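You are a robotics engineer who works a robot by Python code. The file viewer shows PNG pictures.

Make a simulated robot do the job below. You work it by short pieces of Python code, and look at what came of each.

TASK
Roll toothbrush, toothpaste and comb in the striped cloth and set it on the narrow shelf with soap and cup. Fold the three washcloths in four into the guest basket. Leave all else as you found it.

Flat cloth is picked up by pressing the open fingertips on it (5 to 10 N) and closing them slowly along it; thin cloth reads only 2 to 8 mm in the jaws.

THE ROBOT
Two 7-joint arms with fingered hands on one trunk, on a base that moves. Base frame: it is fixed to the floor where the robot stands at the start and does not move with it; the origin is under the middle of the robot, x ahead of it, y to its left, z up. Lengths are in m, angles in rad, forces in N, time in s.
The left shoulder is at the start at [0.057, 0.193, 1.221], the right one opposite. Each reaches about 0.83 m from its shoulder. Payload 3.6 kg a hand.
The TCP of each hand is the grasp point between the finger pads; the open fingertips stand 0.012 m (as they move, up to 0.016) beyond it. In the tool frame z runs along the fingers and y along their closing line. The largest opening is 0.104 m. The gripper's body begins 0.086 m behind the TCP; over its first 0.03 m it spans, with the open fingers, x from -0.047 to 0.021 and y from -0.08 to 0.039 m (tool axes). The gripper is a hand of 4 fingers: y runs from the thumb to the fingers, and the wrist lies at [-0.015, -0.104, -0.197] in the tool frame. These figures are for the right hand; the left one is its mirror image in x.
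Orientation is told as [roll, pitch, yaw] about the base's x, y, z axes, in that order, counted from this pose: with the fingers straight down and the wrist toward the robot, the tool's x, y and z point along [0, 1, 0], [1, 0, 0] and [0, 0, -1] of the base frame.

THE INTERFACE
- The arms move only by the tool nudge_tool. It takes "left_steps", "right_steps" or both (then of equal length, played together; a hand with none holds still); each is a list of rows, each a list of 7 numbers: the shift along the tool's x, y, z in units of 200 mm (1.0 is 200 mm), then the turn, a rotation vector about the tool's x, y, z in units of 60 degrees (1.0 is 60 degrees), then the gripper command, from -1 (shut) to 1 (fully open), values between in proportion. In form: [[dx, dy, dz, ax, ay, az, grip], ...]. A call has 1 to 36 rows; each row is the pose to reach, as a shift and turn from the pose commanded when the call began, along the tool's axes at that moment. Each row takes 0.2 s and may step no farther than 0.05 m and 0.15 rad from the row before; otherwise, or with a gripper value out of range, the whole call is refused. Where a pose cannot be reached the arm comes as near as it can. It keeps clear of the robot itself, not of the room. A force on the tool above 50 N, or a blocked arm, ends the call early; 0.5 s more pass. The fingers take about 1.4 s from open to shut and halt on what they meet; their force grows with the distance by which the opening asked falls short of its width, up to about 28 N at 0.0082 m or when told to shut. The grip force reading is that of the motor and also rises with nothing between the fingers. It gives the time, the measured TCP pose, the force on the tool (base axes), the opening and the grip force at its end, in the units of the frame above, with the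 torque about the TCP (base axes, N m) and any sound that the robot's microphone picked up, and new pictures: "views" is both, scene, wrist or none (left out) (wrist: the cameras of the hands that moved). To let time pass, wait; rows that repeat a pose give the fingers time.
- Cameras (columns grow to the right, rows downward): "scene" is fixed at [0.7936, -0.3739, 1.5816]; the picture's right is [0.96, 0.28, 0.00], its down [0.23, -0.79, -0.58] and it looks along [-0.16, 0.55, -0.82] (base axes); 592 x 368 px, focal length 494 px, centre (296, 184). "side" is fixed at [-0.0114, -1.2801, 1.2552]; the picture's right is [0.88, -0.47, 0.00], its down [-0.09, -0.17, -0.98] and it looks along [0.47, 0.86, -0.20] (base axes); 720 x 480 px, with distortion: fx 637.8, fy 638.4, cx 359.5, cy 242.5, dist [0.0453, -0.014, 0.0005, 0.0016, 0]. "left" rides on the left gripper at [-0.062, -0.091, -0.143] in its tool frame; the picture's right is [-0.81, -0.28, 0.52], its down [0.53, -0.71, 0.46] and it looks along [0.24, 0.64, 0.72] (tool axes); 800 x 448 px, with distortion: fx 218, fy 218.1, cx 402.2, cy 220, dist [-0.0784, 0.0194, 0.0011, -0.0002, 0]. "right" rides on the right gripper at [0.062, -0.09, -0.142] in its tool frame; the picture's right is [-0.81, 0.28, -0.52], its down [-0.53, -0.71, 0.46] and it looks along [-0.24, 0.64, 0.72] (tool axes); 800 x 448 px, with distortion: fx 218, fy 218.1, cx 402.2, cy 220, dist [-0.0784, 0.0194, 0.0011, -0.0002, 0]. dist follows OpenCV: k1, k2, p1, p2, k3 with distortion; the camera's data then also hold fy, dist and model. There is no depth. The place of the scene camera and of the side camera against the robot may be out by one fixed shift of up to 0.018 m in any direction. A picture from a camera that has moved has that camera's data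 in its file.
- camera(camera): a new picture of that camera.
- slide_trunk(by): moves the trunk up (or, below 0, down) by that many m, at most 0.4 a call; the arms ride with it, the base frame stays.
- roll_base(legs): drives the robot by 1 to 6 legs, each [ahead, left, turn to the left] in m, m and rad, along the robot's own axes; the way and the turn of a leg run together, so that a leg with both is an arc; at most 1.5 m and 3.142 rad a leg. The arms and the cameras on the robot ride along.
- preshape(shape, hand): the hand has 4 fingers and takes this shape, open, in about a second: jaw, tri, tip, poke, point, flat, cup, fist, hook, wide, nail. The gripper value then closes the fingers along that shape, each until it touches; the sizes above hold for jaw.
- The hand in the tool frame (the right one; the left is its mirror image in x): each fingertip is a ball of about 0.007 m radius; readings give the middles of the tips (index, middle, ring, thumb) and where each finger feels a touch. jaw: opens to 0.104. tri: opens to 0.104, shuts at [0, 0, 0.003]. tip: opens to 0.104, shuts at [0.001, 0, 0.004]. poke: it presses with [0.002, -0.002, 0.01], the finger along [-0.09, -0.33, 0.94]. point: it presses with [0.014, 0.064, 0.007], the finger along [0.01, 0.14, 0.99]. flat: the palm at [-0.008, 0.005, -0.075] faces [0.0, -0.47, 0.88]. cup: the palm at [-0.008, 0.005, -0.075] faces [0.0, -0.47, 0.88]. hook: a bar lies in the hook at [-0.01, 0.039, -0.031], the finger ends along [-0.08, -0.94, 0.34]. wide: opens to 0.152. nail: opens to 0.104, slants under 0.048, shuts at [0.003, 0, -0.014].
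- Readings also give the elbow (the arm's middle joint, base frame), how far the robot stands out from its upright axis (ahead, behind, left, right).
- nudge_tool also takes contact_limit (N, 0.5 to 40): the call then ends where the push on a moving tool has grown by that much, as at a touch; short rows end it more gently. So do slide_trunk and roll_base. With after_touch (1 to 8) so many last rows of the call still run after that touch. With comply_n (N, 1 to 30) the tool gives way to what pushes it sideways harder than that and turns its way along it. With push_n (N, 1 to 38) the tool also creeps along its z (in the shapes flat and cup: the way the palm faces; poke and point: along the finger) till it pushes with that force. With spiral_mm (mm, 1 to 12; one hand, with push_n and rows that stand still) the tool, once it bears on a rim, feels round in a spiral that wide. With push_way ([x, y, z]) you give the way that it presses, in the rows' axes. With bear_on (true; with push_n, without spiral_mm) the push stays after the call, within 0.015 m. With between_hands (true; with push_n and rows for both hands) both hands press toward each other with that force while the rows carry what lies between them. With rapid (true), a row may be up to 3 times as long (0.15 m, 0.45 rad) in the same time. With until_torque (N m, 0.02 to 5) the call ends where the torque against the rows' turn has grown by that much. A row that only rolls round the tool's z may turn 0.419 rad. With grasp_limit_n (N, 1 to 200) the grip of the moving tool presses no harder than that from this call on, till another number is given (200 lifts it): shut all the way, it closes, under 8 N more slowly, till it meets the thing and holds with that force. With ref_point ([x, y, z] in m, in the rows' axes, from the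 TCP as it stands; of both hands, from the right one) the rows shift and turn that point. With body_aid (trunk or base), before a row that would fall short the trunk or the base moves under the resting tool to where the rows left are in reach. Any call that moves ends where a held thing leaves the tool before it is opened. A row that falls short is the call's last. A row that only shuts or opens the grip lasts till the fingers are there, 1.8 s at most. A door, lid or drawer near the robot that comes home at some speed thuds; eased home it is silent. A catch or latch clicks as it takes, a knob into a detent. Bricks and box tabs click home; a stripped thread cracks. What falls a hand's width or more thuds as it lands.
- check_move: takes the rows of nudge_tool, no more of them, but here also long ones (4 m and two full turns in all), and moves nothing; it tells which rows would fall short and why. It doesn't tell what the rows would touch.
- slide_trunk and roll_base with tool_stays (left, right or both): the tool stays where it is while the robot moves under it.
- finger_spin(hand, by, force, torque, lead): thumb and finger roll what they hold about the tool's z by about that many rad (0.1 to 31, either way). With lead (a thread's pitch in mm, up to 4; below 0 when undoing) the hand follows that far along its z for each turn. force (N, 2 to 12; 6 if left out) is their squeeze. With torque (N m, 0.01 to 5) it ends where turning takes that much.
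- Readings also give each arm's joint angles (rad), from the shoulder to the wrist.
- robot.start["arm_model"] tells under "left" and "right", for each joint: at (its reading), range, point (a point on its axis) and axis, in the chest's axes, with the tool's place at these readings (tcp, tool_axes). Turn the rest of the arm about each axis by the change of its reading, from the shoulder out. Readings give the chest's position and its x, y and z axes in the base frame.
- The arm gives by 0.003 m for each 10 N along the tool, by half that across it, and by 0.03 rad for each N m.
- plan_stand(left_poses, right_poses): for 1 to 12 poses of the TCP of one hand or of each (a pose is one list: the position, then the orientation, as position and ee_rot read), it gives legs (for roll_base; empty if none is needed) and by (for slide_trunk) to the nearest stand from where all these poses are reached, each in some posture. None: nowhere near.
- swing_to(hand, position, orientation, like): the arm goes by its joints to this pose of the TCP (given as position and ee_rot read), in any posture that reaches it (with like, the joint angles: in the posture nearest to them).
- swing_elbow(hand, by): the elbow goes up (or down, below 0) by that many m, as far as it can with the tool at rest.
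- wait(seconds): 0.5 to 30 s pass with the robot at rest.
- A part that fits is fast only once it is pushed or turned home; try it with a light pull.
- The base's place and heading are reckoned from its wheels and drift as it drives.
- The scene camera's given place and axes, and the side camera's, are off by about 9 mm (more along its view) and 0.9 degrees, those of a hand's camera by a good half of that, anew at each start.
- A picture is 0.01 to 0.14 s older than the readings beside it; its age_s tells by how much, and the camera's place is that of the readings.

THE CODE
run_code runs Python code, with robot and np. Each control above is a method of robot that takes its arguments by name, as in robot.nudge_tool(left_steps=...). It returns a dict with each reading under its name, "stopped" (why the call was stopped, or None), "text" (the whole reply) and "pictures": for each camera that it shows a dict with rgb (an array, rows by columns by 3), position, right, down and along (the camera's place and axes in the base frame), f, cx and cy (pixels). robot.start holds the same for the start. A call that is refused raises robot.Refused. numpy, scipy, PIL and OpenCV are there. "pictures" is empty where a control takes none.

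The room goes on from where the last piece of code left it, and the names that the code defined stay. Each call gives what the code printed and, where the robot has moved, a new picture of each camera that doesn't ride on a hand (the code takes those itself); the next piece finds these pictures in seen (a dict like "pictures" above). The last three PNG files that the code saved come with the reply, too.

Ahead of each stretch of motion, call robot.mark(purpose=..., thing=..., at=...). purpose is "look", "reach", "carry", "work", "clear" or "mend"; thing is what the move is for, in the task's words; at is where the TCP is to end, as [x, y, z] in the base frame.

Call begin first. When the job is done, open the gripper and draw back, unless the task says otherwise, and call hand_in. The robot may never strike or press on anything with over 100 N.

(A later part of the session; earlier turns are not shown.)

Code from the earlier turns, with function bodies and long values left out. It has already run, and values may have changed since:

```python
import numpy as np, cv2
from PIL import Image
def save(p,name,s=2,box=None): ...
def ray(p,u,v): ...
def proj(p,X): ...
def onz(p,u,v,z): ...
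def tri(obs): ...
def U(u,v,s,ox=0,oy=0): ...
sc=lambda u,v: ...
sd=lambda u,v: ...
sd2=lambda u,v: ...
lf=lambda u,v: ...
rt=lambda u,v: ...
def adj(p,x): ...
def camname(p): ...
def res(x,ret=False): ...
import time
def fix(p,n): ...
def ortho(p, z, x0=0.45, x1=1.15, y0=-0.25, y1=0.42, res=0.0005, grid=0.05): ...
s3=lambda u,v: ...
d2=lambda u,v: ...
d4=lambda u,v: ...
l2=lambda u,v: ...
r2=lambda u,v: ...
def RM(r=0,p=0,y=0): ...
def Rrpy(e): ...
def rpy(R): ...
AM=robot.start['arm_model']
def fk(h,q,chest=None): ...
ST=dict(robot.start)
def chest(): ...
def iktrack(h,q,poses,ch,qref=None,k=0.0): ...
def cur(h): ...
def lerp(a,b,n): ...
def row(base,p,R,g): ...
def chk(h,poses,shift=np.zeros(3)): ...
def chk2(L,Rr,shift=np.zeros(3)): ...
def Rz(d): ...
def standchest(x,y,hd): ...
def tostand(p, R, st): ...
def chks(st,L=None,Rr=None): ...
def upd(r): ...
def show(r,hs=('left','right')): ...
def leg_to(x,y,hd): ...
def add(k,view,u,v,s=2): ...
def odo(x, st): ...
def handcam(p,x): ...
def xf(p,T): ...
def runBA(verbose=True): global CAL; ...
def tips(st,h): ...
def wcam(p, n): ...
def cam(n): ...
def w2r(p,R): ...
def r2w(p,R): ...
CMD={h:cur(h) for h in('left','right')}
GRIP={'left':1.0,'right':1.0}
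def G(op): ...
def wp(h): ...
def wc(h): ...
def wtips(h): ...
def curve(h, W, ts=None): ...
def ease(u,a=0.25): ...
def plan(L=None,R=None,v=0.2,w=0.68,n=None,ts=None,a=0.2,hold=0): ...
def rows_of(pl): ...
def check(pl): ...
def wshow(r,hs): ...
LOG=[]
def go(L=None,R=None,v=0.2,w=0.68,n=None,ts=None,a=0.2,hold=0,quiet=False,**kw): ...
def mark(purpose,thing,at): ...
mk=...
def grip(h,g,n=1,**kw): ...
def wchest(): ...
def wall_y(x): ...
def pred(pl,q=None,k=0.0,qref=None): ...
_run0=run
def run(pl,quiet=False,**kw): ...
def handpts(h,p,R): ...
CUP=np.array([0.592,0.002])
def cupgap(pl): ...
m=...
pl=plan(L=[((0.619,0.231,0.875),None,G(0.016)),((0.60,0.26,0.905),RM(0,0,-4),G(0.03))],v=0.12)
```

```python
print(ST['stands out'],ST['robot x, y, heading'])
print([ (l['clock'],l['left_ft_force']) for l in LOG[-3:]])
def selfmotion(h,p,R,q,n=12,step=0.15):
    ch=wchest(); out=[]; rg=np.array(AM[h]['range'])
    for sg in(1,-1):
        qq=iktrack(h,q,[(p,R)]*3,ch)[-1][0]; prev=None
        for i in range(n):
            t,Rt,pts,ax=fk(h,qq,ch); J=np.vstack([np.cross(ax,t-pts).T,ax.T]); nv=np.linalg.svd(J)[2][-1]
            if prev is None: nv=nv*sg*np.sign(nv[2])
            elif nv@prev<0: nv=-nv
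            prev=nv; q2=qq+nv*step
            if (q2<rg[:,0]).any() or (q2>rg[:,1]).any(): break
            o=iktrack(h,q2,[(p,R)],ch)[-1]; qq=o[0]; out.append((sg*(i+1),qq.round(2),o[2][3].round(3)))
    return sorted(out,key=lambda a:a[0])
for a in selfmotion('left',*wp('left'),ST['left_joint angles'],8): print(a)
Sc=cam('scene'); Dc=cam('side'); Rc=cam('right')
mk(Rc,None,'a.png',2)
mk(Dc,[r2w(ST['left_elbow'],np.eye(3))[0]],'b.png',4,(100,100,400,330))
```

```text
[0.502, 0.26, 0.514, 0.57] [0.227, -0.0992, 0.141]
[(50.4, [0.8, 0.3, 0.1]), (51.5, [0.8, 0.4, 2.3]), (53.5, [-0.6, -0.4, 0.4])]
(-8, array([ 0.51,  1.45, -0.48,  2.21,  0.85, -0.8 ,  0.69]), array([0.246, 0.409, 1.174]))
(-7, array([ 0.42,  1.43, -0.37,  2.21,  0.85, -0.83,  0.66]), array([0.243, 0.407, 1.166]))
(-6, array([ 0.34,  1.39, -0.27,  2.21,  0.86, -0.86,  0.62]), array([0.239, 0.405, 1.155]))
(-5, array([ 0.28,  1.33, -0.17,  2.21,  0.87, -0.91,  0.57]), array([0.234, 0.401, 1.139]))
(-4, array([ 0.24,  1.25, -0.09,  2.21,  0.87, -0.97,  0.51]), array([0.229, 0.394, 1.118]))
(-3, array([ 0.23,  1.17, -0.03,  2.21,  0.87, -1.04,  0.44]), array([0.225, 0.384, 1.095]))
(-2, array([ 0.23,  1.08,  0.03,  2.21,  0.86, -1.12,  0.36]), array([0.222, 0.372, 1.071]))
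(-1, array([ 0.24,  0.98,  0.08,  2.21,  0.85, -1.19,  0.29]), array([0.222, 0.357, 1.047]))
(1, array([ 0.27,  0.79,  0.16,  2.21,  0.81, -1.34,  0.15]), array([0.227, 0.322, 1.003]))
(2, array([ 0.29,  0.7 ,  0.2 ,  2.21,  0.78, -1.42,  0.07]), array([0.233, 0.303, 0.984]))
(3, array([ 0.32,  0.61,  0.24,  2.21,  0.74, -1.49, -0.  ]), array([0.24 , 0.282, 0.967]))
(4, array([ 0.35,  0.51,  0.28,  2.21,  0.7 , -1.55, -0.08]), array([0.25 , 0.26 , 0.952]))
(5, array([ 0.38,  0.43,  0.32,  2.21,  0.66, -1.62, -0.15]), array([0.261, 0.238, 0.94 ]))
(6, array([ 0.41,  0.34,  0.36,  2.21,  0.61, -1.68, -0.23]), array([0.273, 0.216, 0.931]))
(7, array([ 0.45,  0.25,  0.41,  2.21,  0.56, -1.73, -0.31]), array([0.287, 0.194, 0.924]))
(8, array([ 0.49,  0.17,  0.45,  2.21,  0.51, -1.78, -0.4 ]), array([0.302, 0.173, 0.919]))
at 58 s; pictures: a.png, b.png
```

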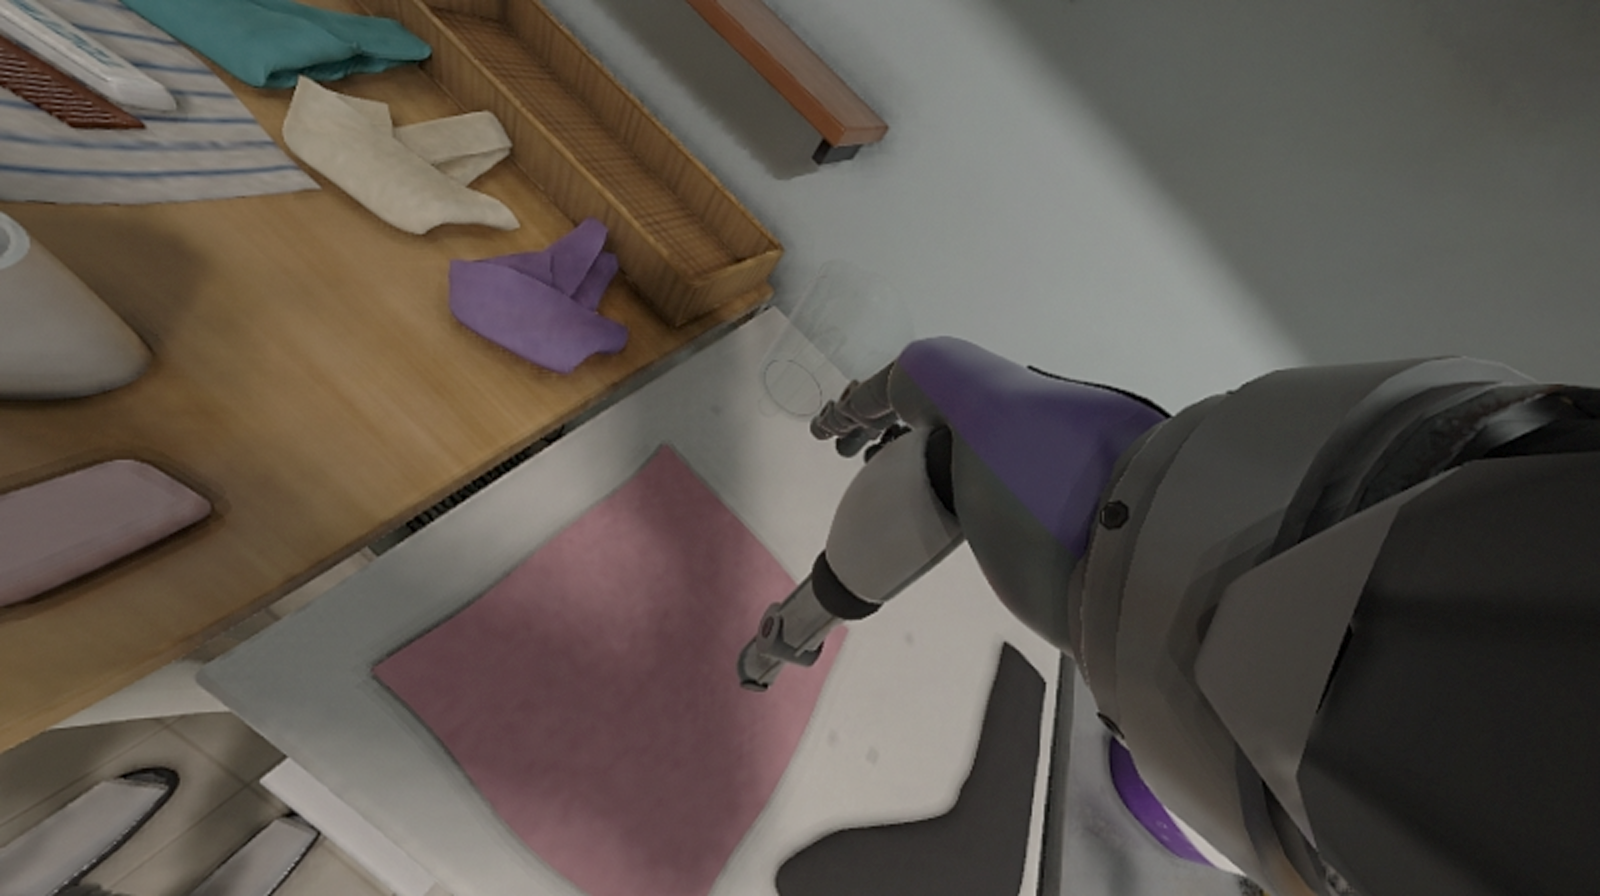

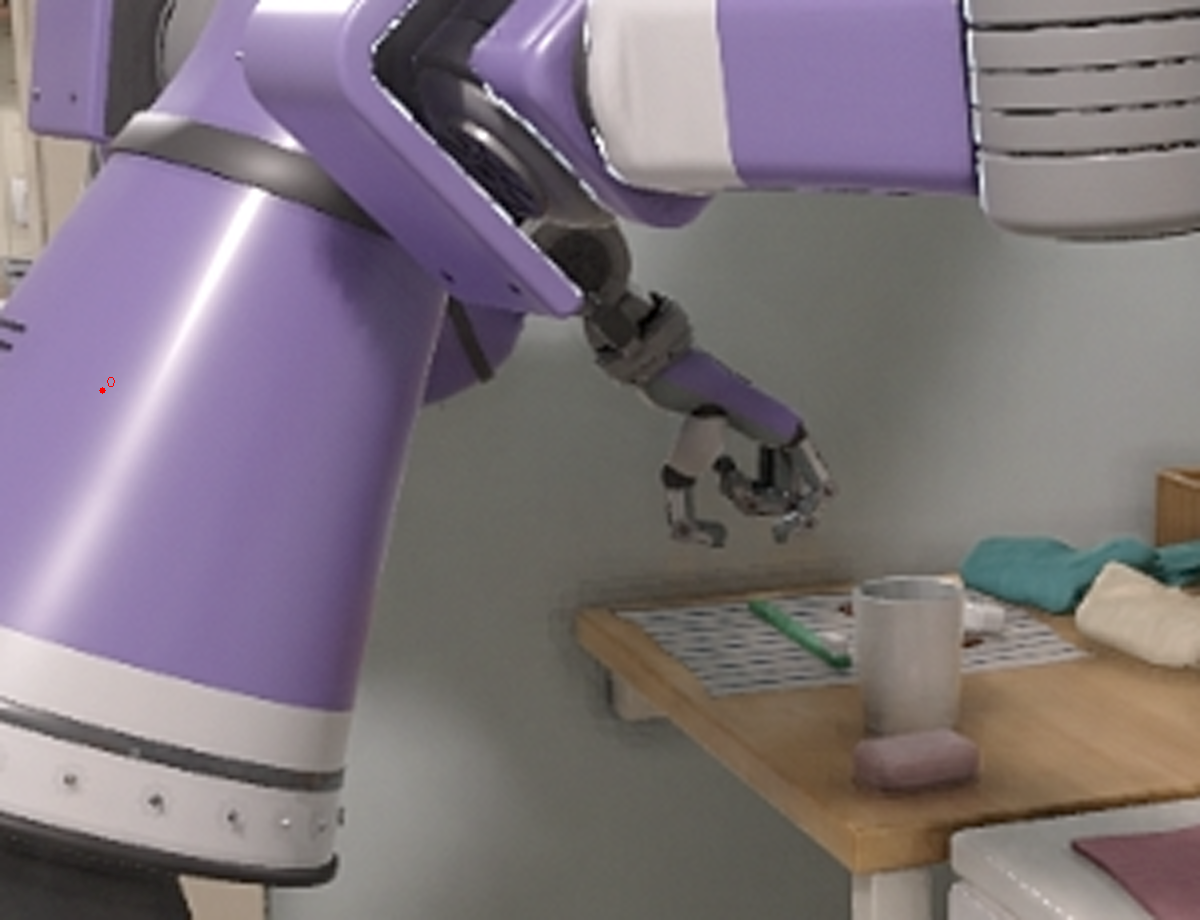

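```python
mark('mend','toothpaste',wp('left')[0])
r=upd(robot.swing_elbow(hand='left',by=-0.07)); wshow(r,['left'])
Sc=cam('scene'); Lc=cam('left')
Image.fromarray(np.hstack([ortho(Sc,0.868,0.58,0.80,0.08,0.38,0.0004,0.02),ortho(Lc,0.856,0.58,0.80,0.08,0.38,0.0004,0.02)])).save('c.png')
```

```text
t 59.3 stopped: None
  l [0.5993 0.26   0.9033] rpy [-0.3 -0.1 -4.1] F [-0.9, 1.2, 0.1] op 0.0305 gf 0.1 elb [0.247 0.27  0.956] q [ 0.34  0.55  0.26  2.21  0.72 -1.52 -0.05]
at 60 s; pictures: scene, side, c.png
```

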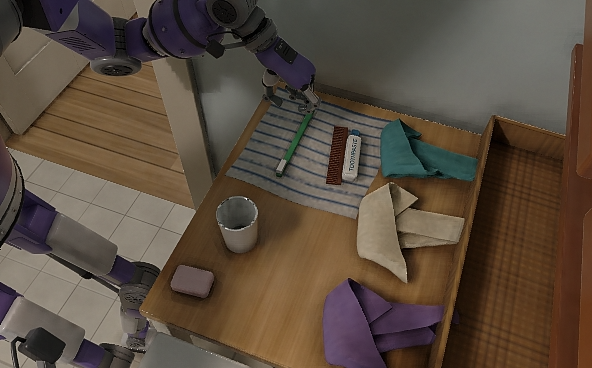

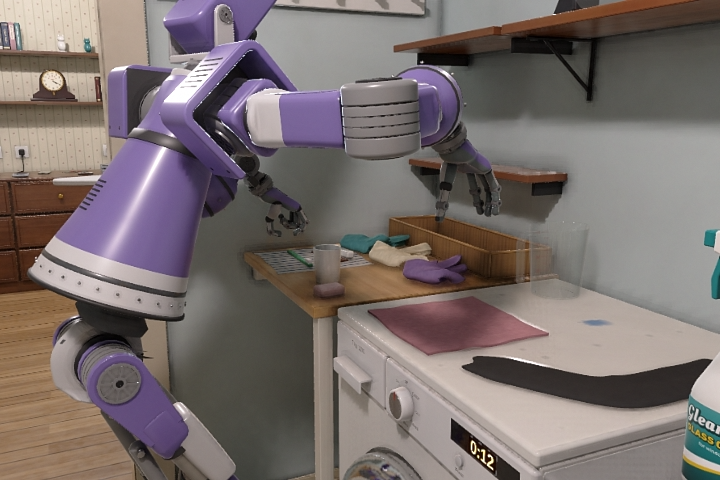

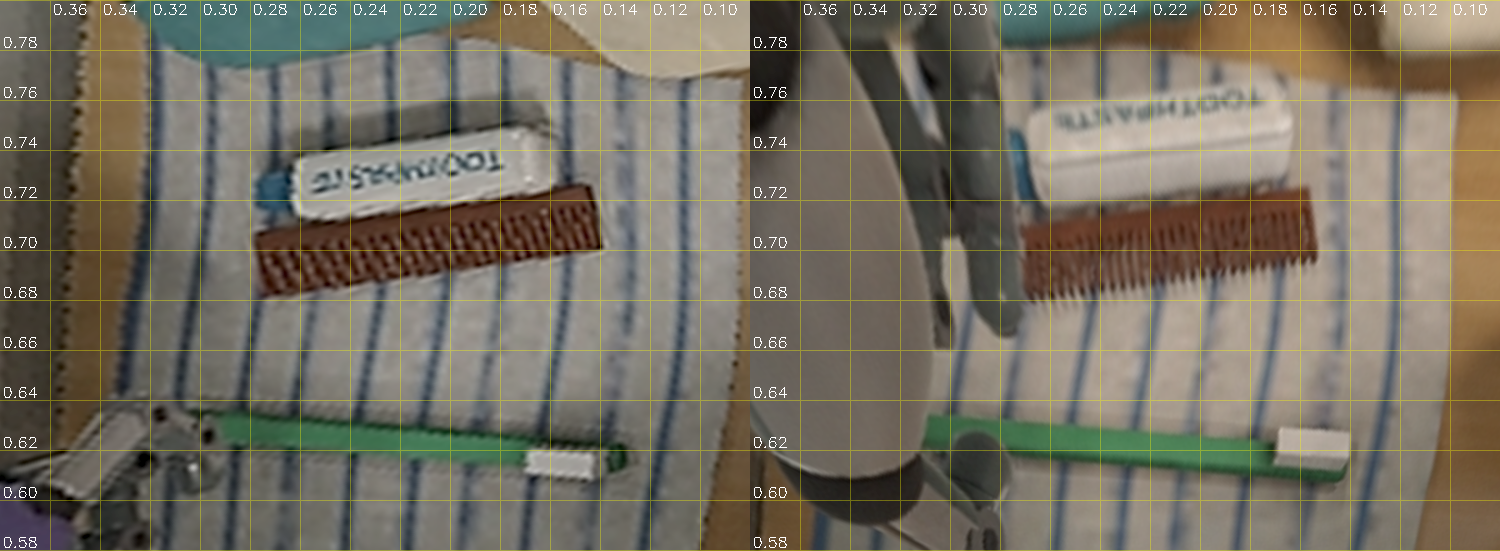

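```python
ims=[]
for i in range(3):
    rr=robot.camera(camera='left'); p=wcam(rr['pictures']['left'],'left'); print(rr.get('clock'),rr['text'][:80]); ims.append(p)
    if i<2: time.sleep(0.5)
Sc=cam('scene'); Rc=cam('right')
Image.fromarray(np.vstack([cv2.resize(p['rgb'][110:260,350:530],None,fx=4,fy=4,interpolation=cv2.INTER_CUBIC) for p in ims])).save('a.png')
mk(Rc,None,'b.png',6,(0,0,200,120))
Image.fromarray(ortho(Sc,0.856,0.58,0.82,0.08,0.38,0.0004,0.02)).save('c.png')
```

```text
None taken
None taken
None taken
at 64 s; pictures: a.png, b.png, c.png
```

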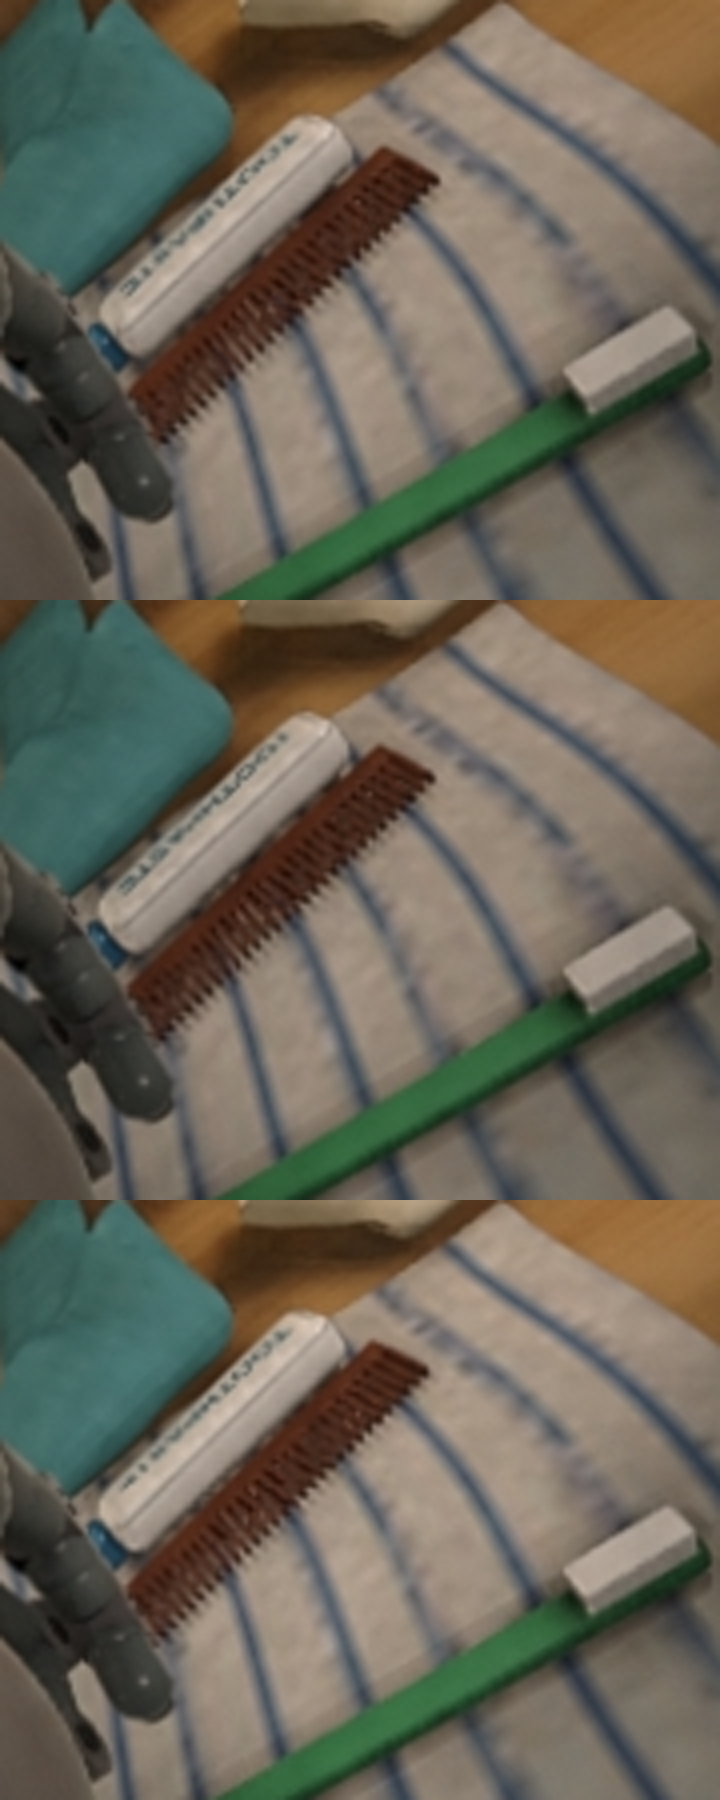

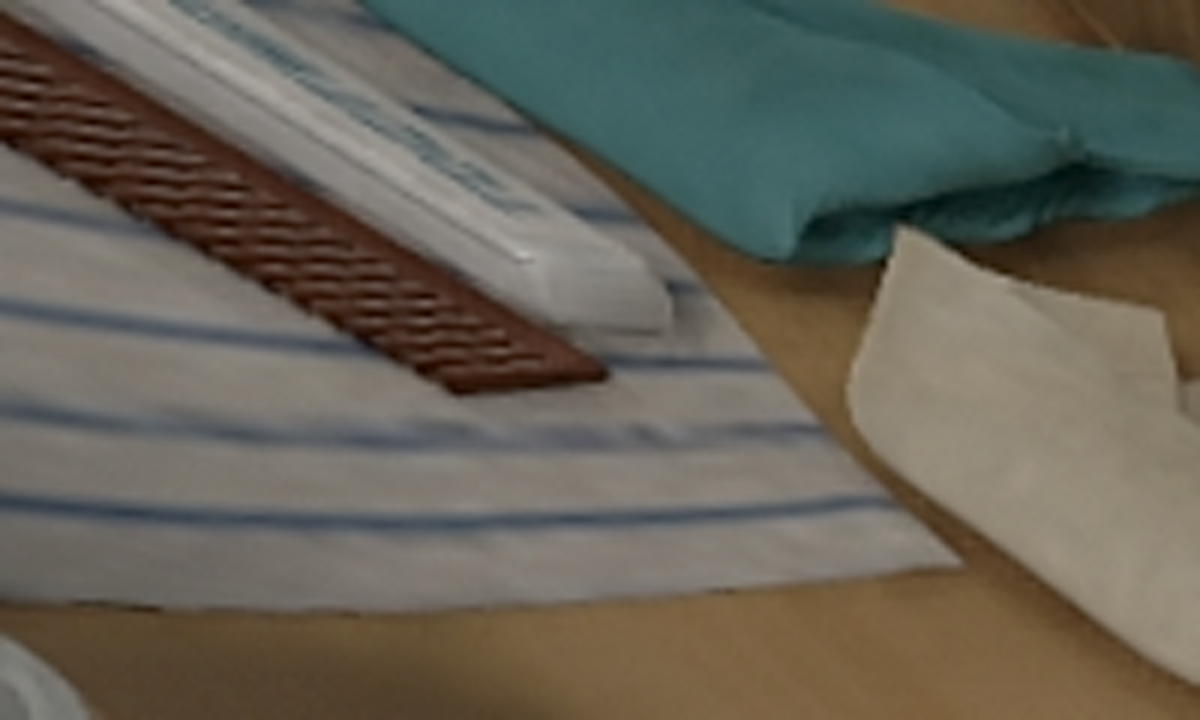

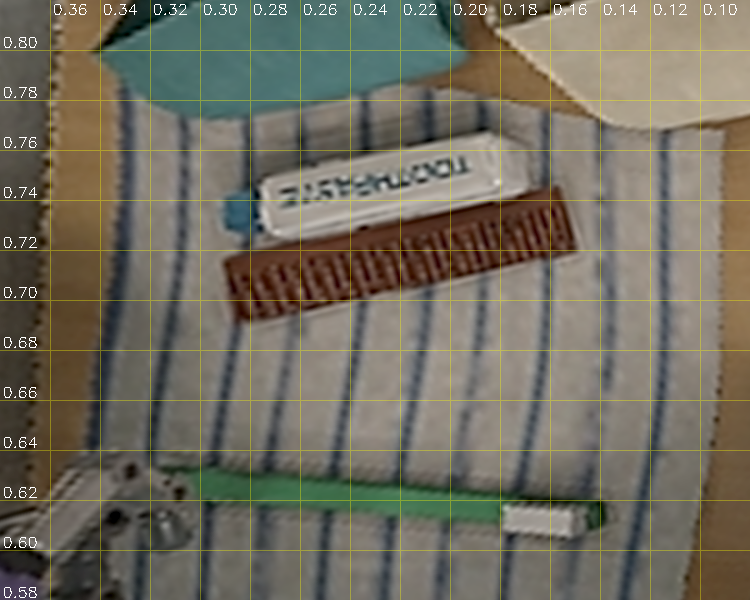

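```python
mark('mend','toothpaste',[0.765,0.225,0.868])
r=upd(robot.preshape(shape='tip',hand='left')); GRIP['left']=1.0; CMD['left']=cur('left')
pl=plan(L=[((0.68,0.24,0.915),RM(0,0,4),G(0.06)),((0.758,0.225,0.905),RM(0,0,12),G(0.045))],v=0.2)
run(pl)
Lc=cam('left'); Rc=cam('right'); Sc=cam('scene')
print(wtips('left').round(4))
mk(Lc,wtips('left'),'a.png',4,(280,150,560,400))
Image.fromarray(np.hstack([ortho(c,0.872,0.68,0.84,0.12,0.32,0.0004,0.02) for c in(Lc,Rc,Sc)])).save('c.png')
```

```text
t 67.2 stopped: None
  l [0.7576 0.2255 0.9083] rpy [ 0.3  0.2 12. ] F [0.0, -0.3, 0.4] op 0.0437 gf 0.2 elb [0.395 0.226 0.969] q [ 0.86  0.36 -0.14  1.76  0.28 -1.52  0.25]
  | left joints allow a turn about the tool's z of: [2.094, -2.443]
[[0.7844 0.2321 0.9038]
 [0.7519 0.233  0.9564]
 [0.745  0.2485 0.9636]
 [0.7271 0.2193 0.9054]]
at 68 s; pictures: scene, side, a.png, c.png
```

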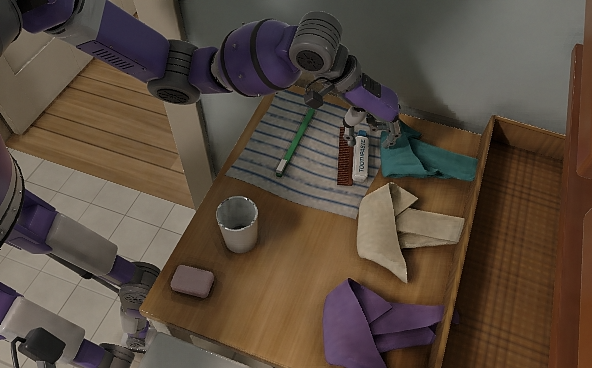

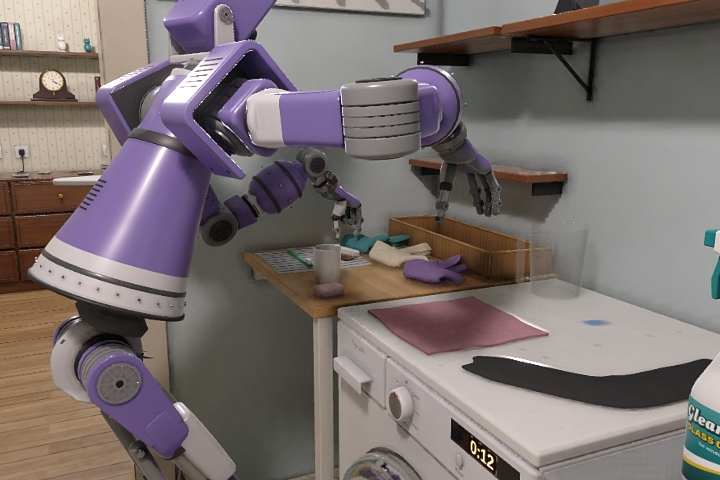

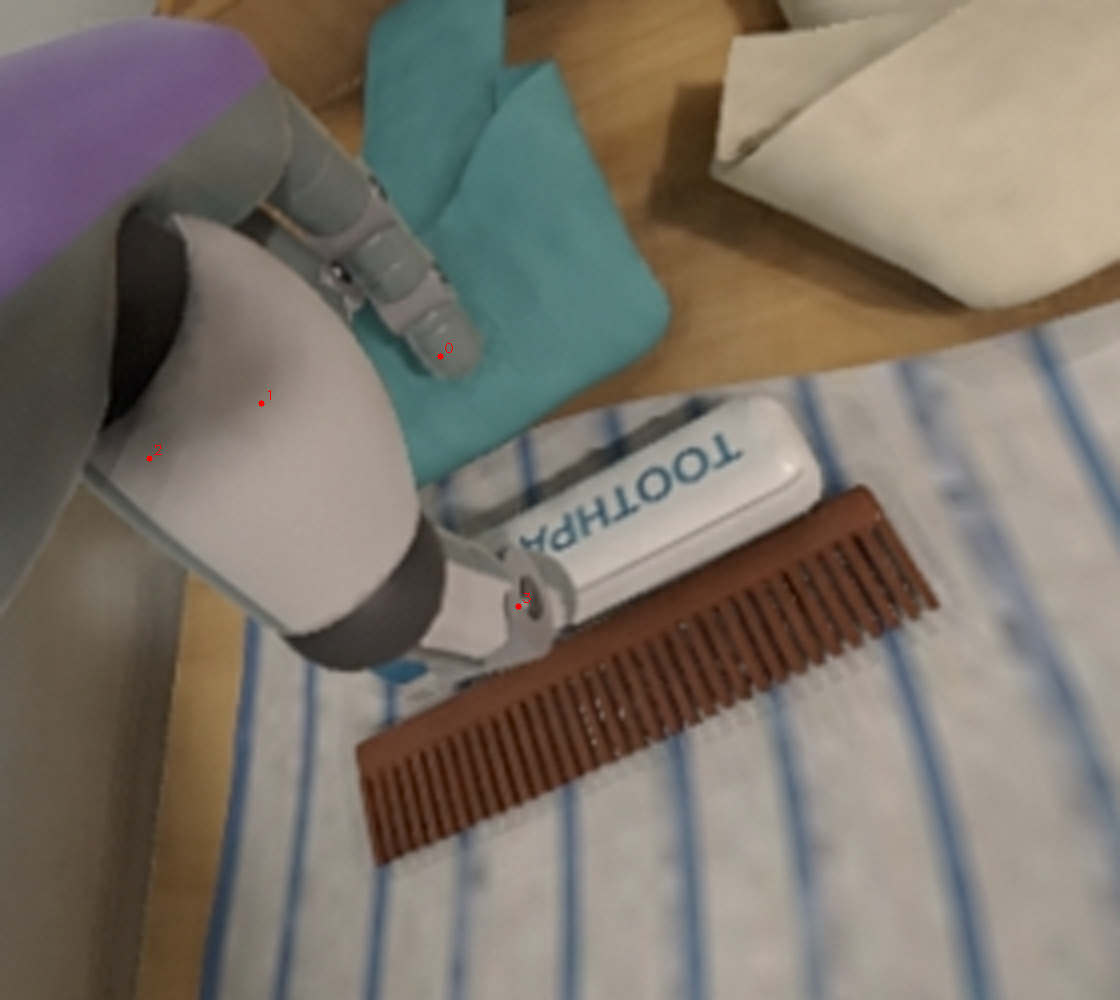

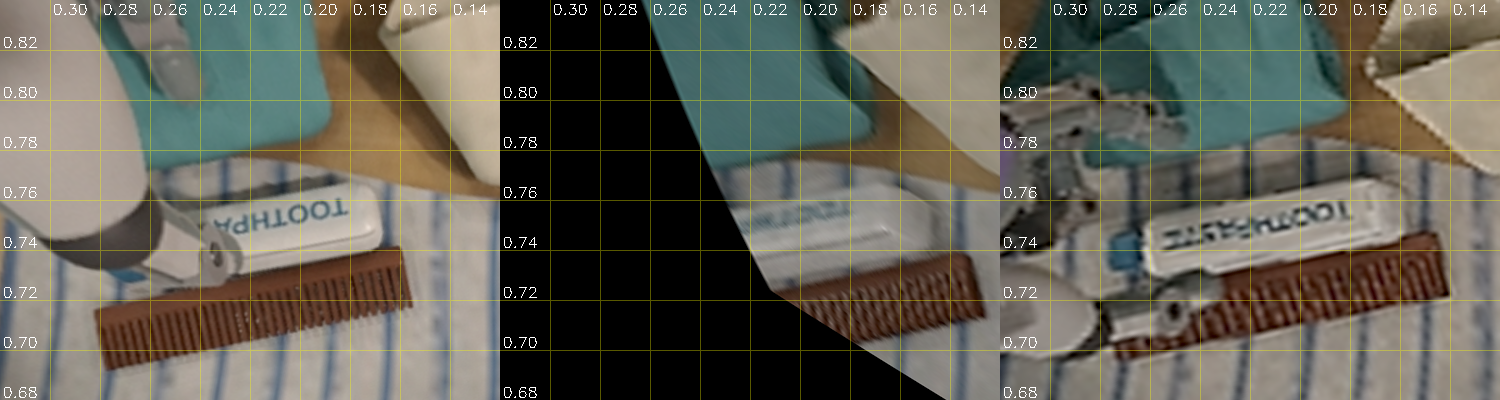

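```python
r=go(L=[((0.753,0.226,0.871),RM(0,3,11),G(0.04))],v=0.12)
r=grip('left',-1,grasp_limit_n=10)
pl=plan(L=[((0.748,0.226,0.89),None),((0.685,0.224,0.892),RM(0,0,-2)),((0.671,0.223,0.876),RM(0,0,-4))],v=0.14)
if ST['left_opening']>0.015:
    run(pl)
Lc=cam('left'); Sc=cam('scene')
mk(Lc,wtips('left'),'a.png',4,(280,150,560,400))
Image.fromarray(np.hstack([ortho(c,0.856,0.58,0.82,0.1,0.36,0.0004,0.02) for c in(Lc,Sc)])).save('c.png')
```

```text
t 71.7 stopped: None
  l [0.7526 0.2249 0.8702] rpy [ 0.2  3.  11. ] F [-0.2, -0.1, 0.2] op 0.0365 gf 0.0 elb [0.386 0.225 0.963] q [ 0.82  0.36 -0.15  1.69  0.29 -1.46  0.22]
  | left joints allow a turn about the tool's z of: [1.92, -2.269]
t 73.3 stopped: None
  l [0.7526 0.2251 0.8702] rpy [ 0.2  3.  11. ] F [0.2, 0.0, 0.1] op 0.0227 gf 9.9 elb [0.386 0.225 0.963] q [ 0.82  0.36 -0.15  1.7   0.29 -1.47  0.22]
  | left_mean force: [-0.08, 0.12, -0.04]
  | left_touch: [[0.0, 0.0111, 0.0026], -, -, [-0.0011, -0.015, 0.003]]
  | right_mean force: [-0.02, -0.06, -0.12]
  | left joints allow a turn about the tool's z of: [1.92, -2.269]
t 75.2 stopped: None
  l [0.6701 0.2227 0.8752] rpy [-0.1  0.2 -3.9] F [-0.3, 0.6, -1.0] op 0.0222 gf 9.9 elb [0.309 0.253 0.952] q [ 0.55  0.48 -0.01  2.01  0.54 -1.45  0.02]
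  | left_touch: [[-0.0001, 0.0107, 0.0024], -, -, [-0.0007, -0.015, 0.0027]]
  | left joints allow a turn about the tool's z of: [3.316, -2.443]
at 75 s; pictures: scene, side, a.png, c.png
```

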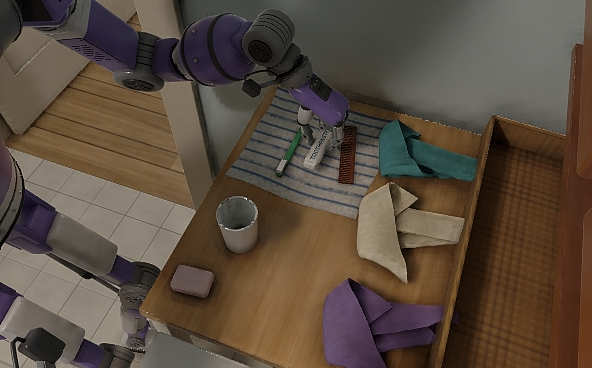

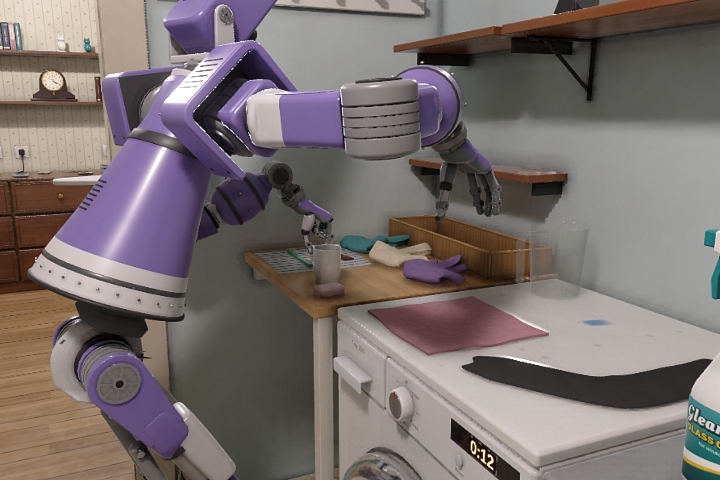

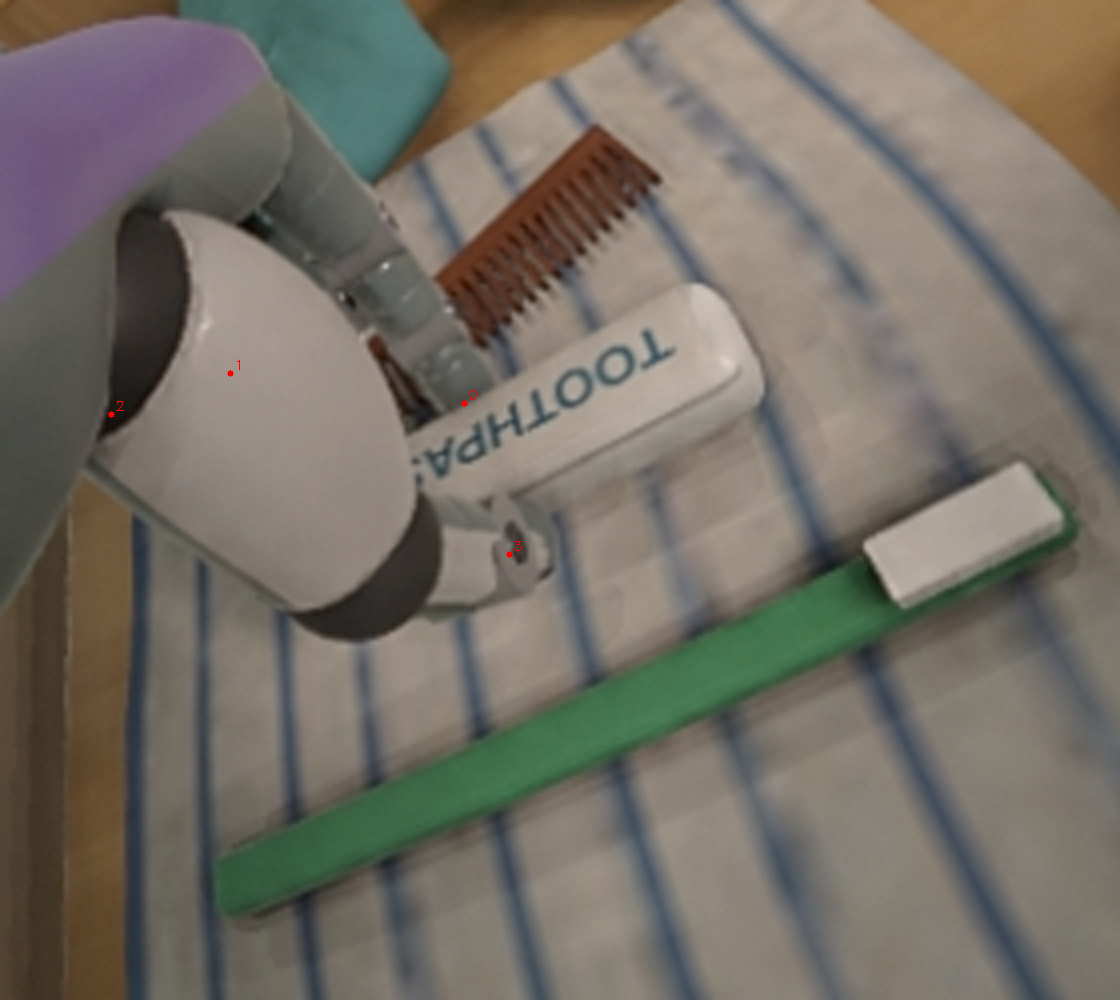

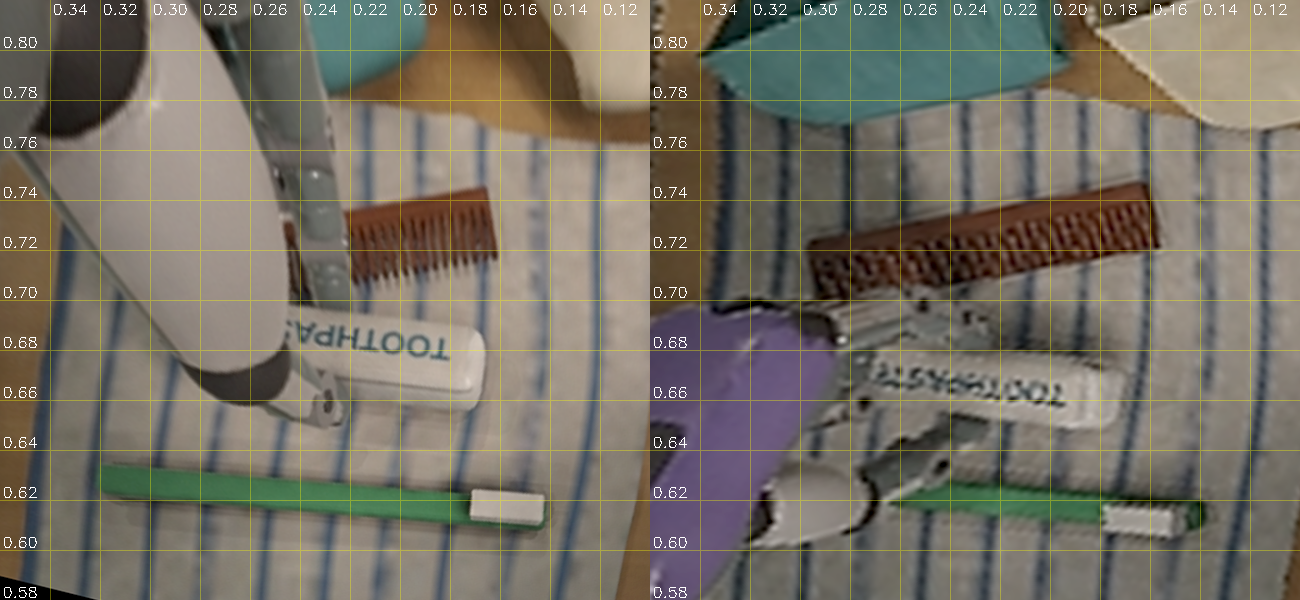

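```python
r=go(L=[((0.672,0.223,0.862),None)],n=6,a=0,contact_limit=1.5)
r=grip('left',G(0.038))
mark('mend','comb',[0.722,0.226,0.862])
p=wp('left')[0]
pl=plan(L=[(p+[0.002,0,0.025],None,None),((0.71,0.226,0.896),RM(0,0,7),G(0.038)),((0.724,0.226,0.88),RM(0,0,10),G(0.038))],v=0.12)
run(pl)
Lc=cam('left'); Sc=cam('scene')
mk(Lc,wtips('left'),'a.png',4,(280,150,620,440))
Image.fromarray(np.hstack([ortho(c,0.856,0.58,0.82,0.1,0.36,0.0004,0.02) for c in(Lc,Sc)])).save('c.png')
```

```text
t 76.6 stopped: stopped in row 5 (left hand): the force on the tool changed by as much as was asked; the commanded pose now lies on the row's line, as far along as the tool got
  l [0.6707 0.2219 0.8675] rpy [-0.   0.4 -3.8] F [0.0, 0.2, -0.4] op 0.0222 gf 10.8 elb [0.307 0.248 0.95 ] q [ 0.54  0.48 -0.01  2.    0.54 -1.43  0.01]
  | left_touch: [[0.0, 0.0108, 0.0026], -, -, [-0.0009, -0.0152, 0.0025]]
  | left joints allow a turn about the tool's z of: [3.316, -2.618]
  | stopped in row 5 (left hand): the force on the tool changed by as much as was asked; the commanded pose now lies on the row's line, as far along as the tool got
t 78.3 stopped: None
  l [0.6709 0.2219 0.8674] rpy [-0.   0.4 -3.8] F [0.2, 0.8, 0.0] op 0.0374 gf 0.0 elb [0.307 0.248 0.95 ] q [ 0.54  0.48 -0.01  2.    0.54 -1.43  0.01]
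  | left_mean force: [-0.05, -0.17, -0.03]
  | right_mean force: [-0.13, 0.02, -0.18]
  | left joints allow a turn about the tool's z of: [3.316, -2.618]
t 79.7 stopped: None
  l [0.725  0.226  0.8819] rpy [-0.1 -0.1  9.5] F [-0.3, -0.5, -0.8] op 0.0377 gf 0.1 elb [0.358 0.23  0.955] q [ 0.72  0.39 -0.1   1.86  0.32 -1.48  0.21]
  | left joints allow a turn about the tool's z of: [3.142, -3.142]
at 80 s; pictures: scene, side, a.png, c.png
```

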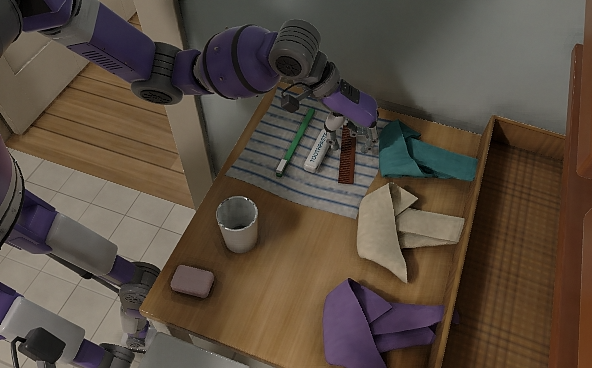

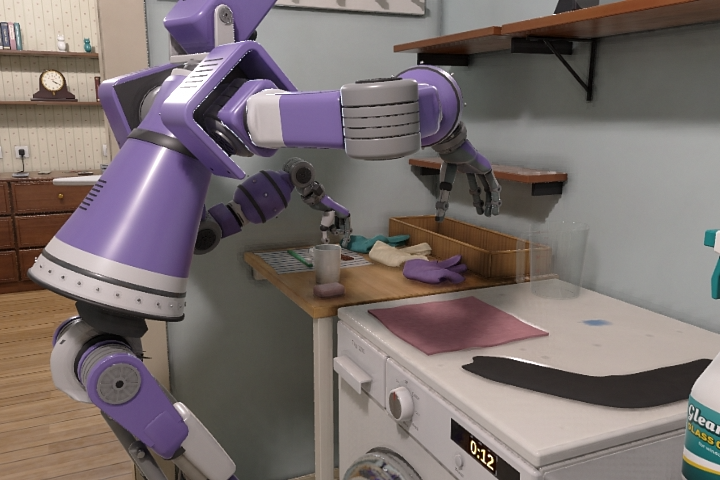

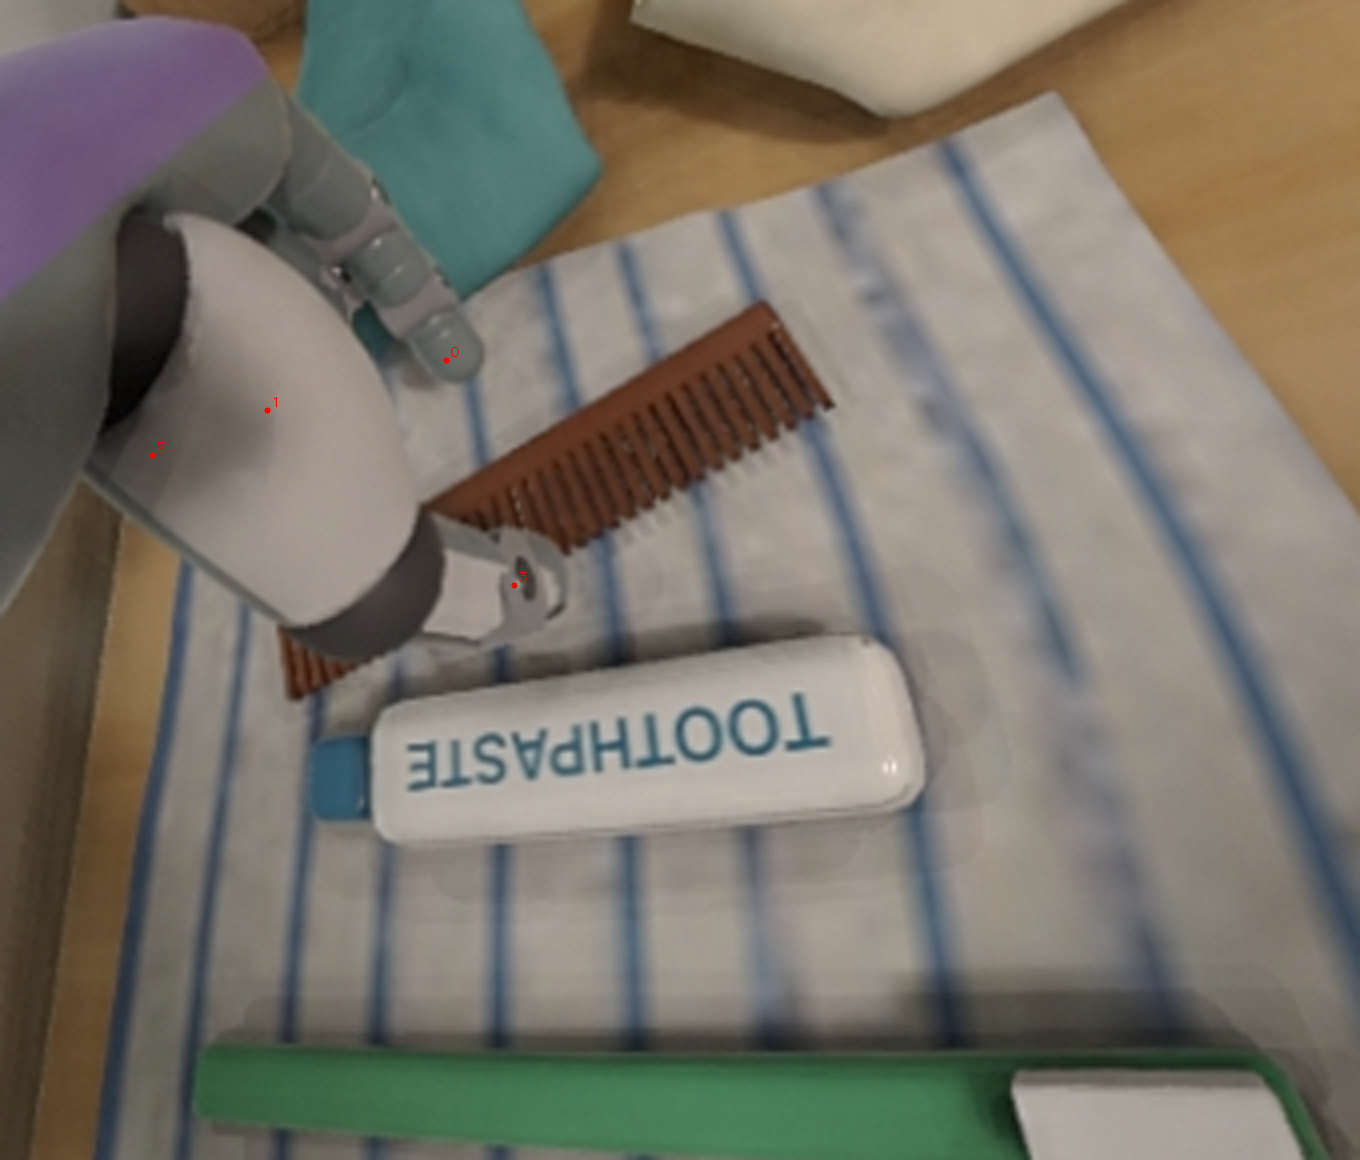

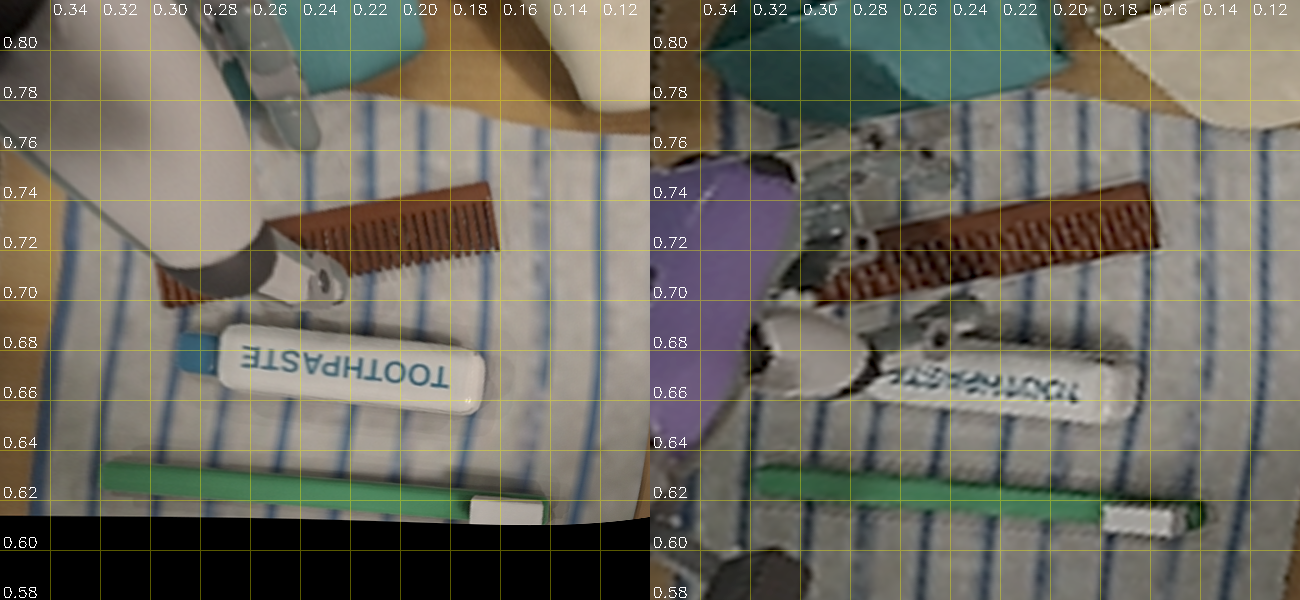

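```python
r=go(L=[((0.7235,0.227,0.8625),RM(0,0,10),G(0.035))],v=0.06)
print(wtips('left').round(4))
r=grip('left',-1,grasp_limit_n=6)
p=wp('left')[0]
r=go(L=[(p+[0,0,0.018],None,None)],v=0.05)
Lc=cam('left'); mk(Lc,wtips('left'),'a.png',4,(280,150,620,440))
```

```text
t 80.4 stopped: None
  l [0.725  0.2262 0.8619] rpy [-0.1 -0.2  9.5] F [-0.7, -0.7, 2.8] op 0.0349 gf 0.1 elb [0.352 0.227 0.949] q [ 0.68  0.38 -0.1   1.83  0.31 -1.42  0.2 ]
  | left_touch: [-, -, -, [-0.0043, -0.0284, 0.0121]]
  | left joints allow a turn about the tool's z of: [2.618, -2.967]
[[0.7492 0.2293 0.8578]
 [0.7193 0.2348 0.9087]
 [0.7138 0.25   0.9174]
 [0.7018 0.222  0.8589]]
t 81.1 stopped: None
  l [0.7245 0.2259 0.8623] rpy [-0.1 -0.1  9.5] F [-0.7, -0.2, 3.4] op 0.0228 gf 1.5 elb [0.352 0.227 0.949] q [ 0.68  0.38 -0.1   1.83  0.31 -1.42  0.21]
  | left_mean force: [-0.81, -0.02, 2.91]
  | left_touch: [[-0.0011, 0.0165, 0.0095], -, -, [-0.0021, -0.0206, 0.0107]]
  | right_mean force: [-0.14, -0.1, -0.16]
  | left joints allow a turn about the tool's z of: [2.618, -2.967]
t 82.2 stopped: stopped in row 2 (left hand): the held thing left the tool; the commanded pose is now the measured one
  l [0.7241 0.2255 0.8738] rpy [-0.1 -0.2  9.5] F [-0.1, 1.3, -0.5] op 0.0032 gf 0.0 elb [0.356 0.229 0.952] q [ 0.7   0.38 -0.1   1.85  0.31 -1.45  0.21]
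  | left joints allow a turn about the tool's z of: [2.618, -3.142]
  | stopped in row 2 (left hand): the held thing left the tool; the commanded pose is now the measured one
at 82 s; pictures: scene, side, a.png
```

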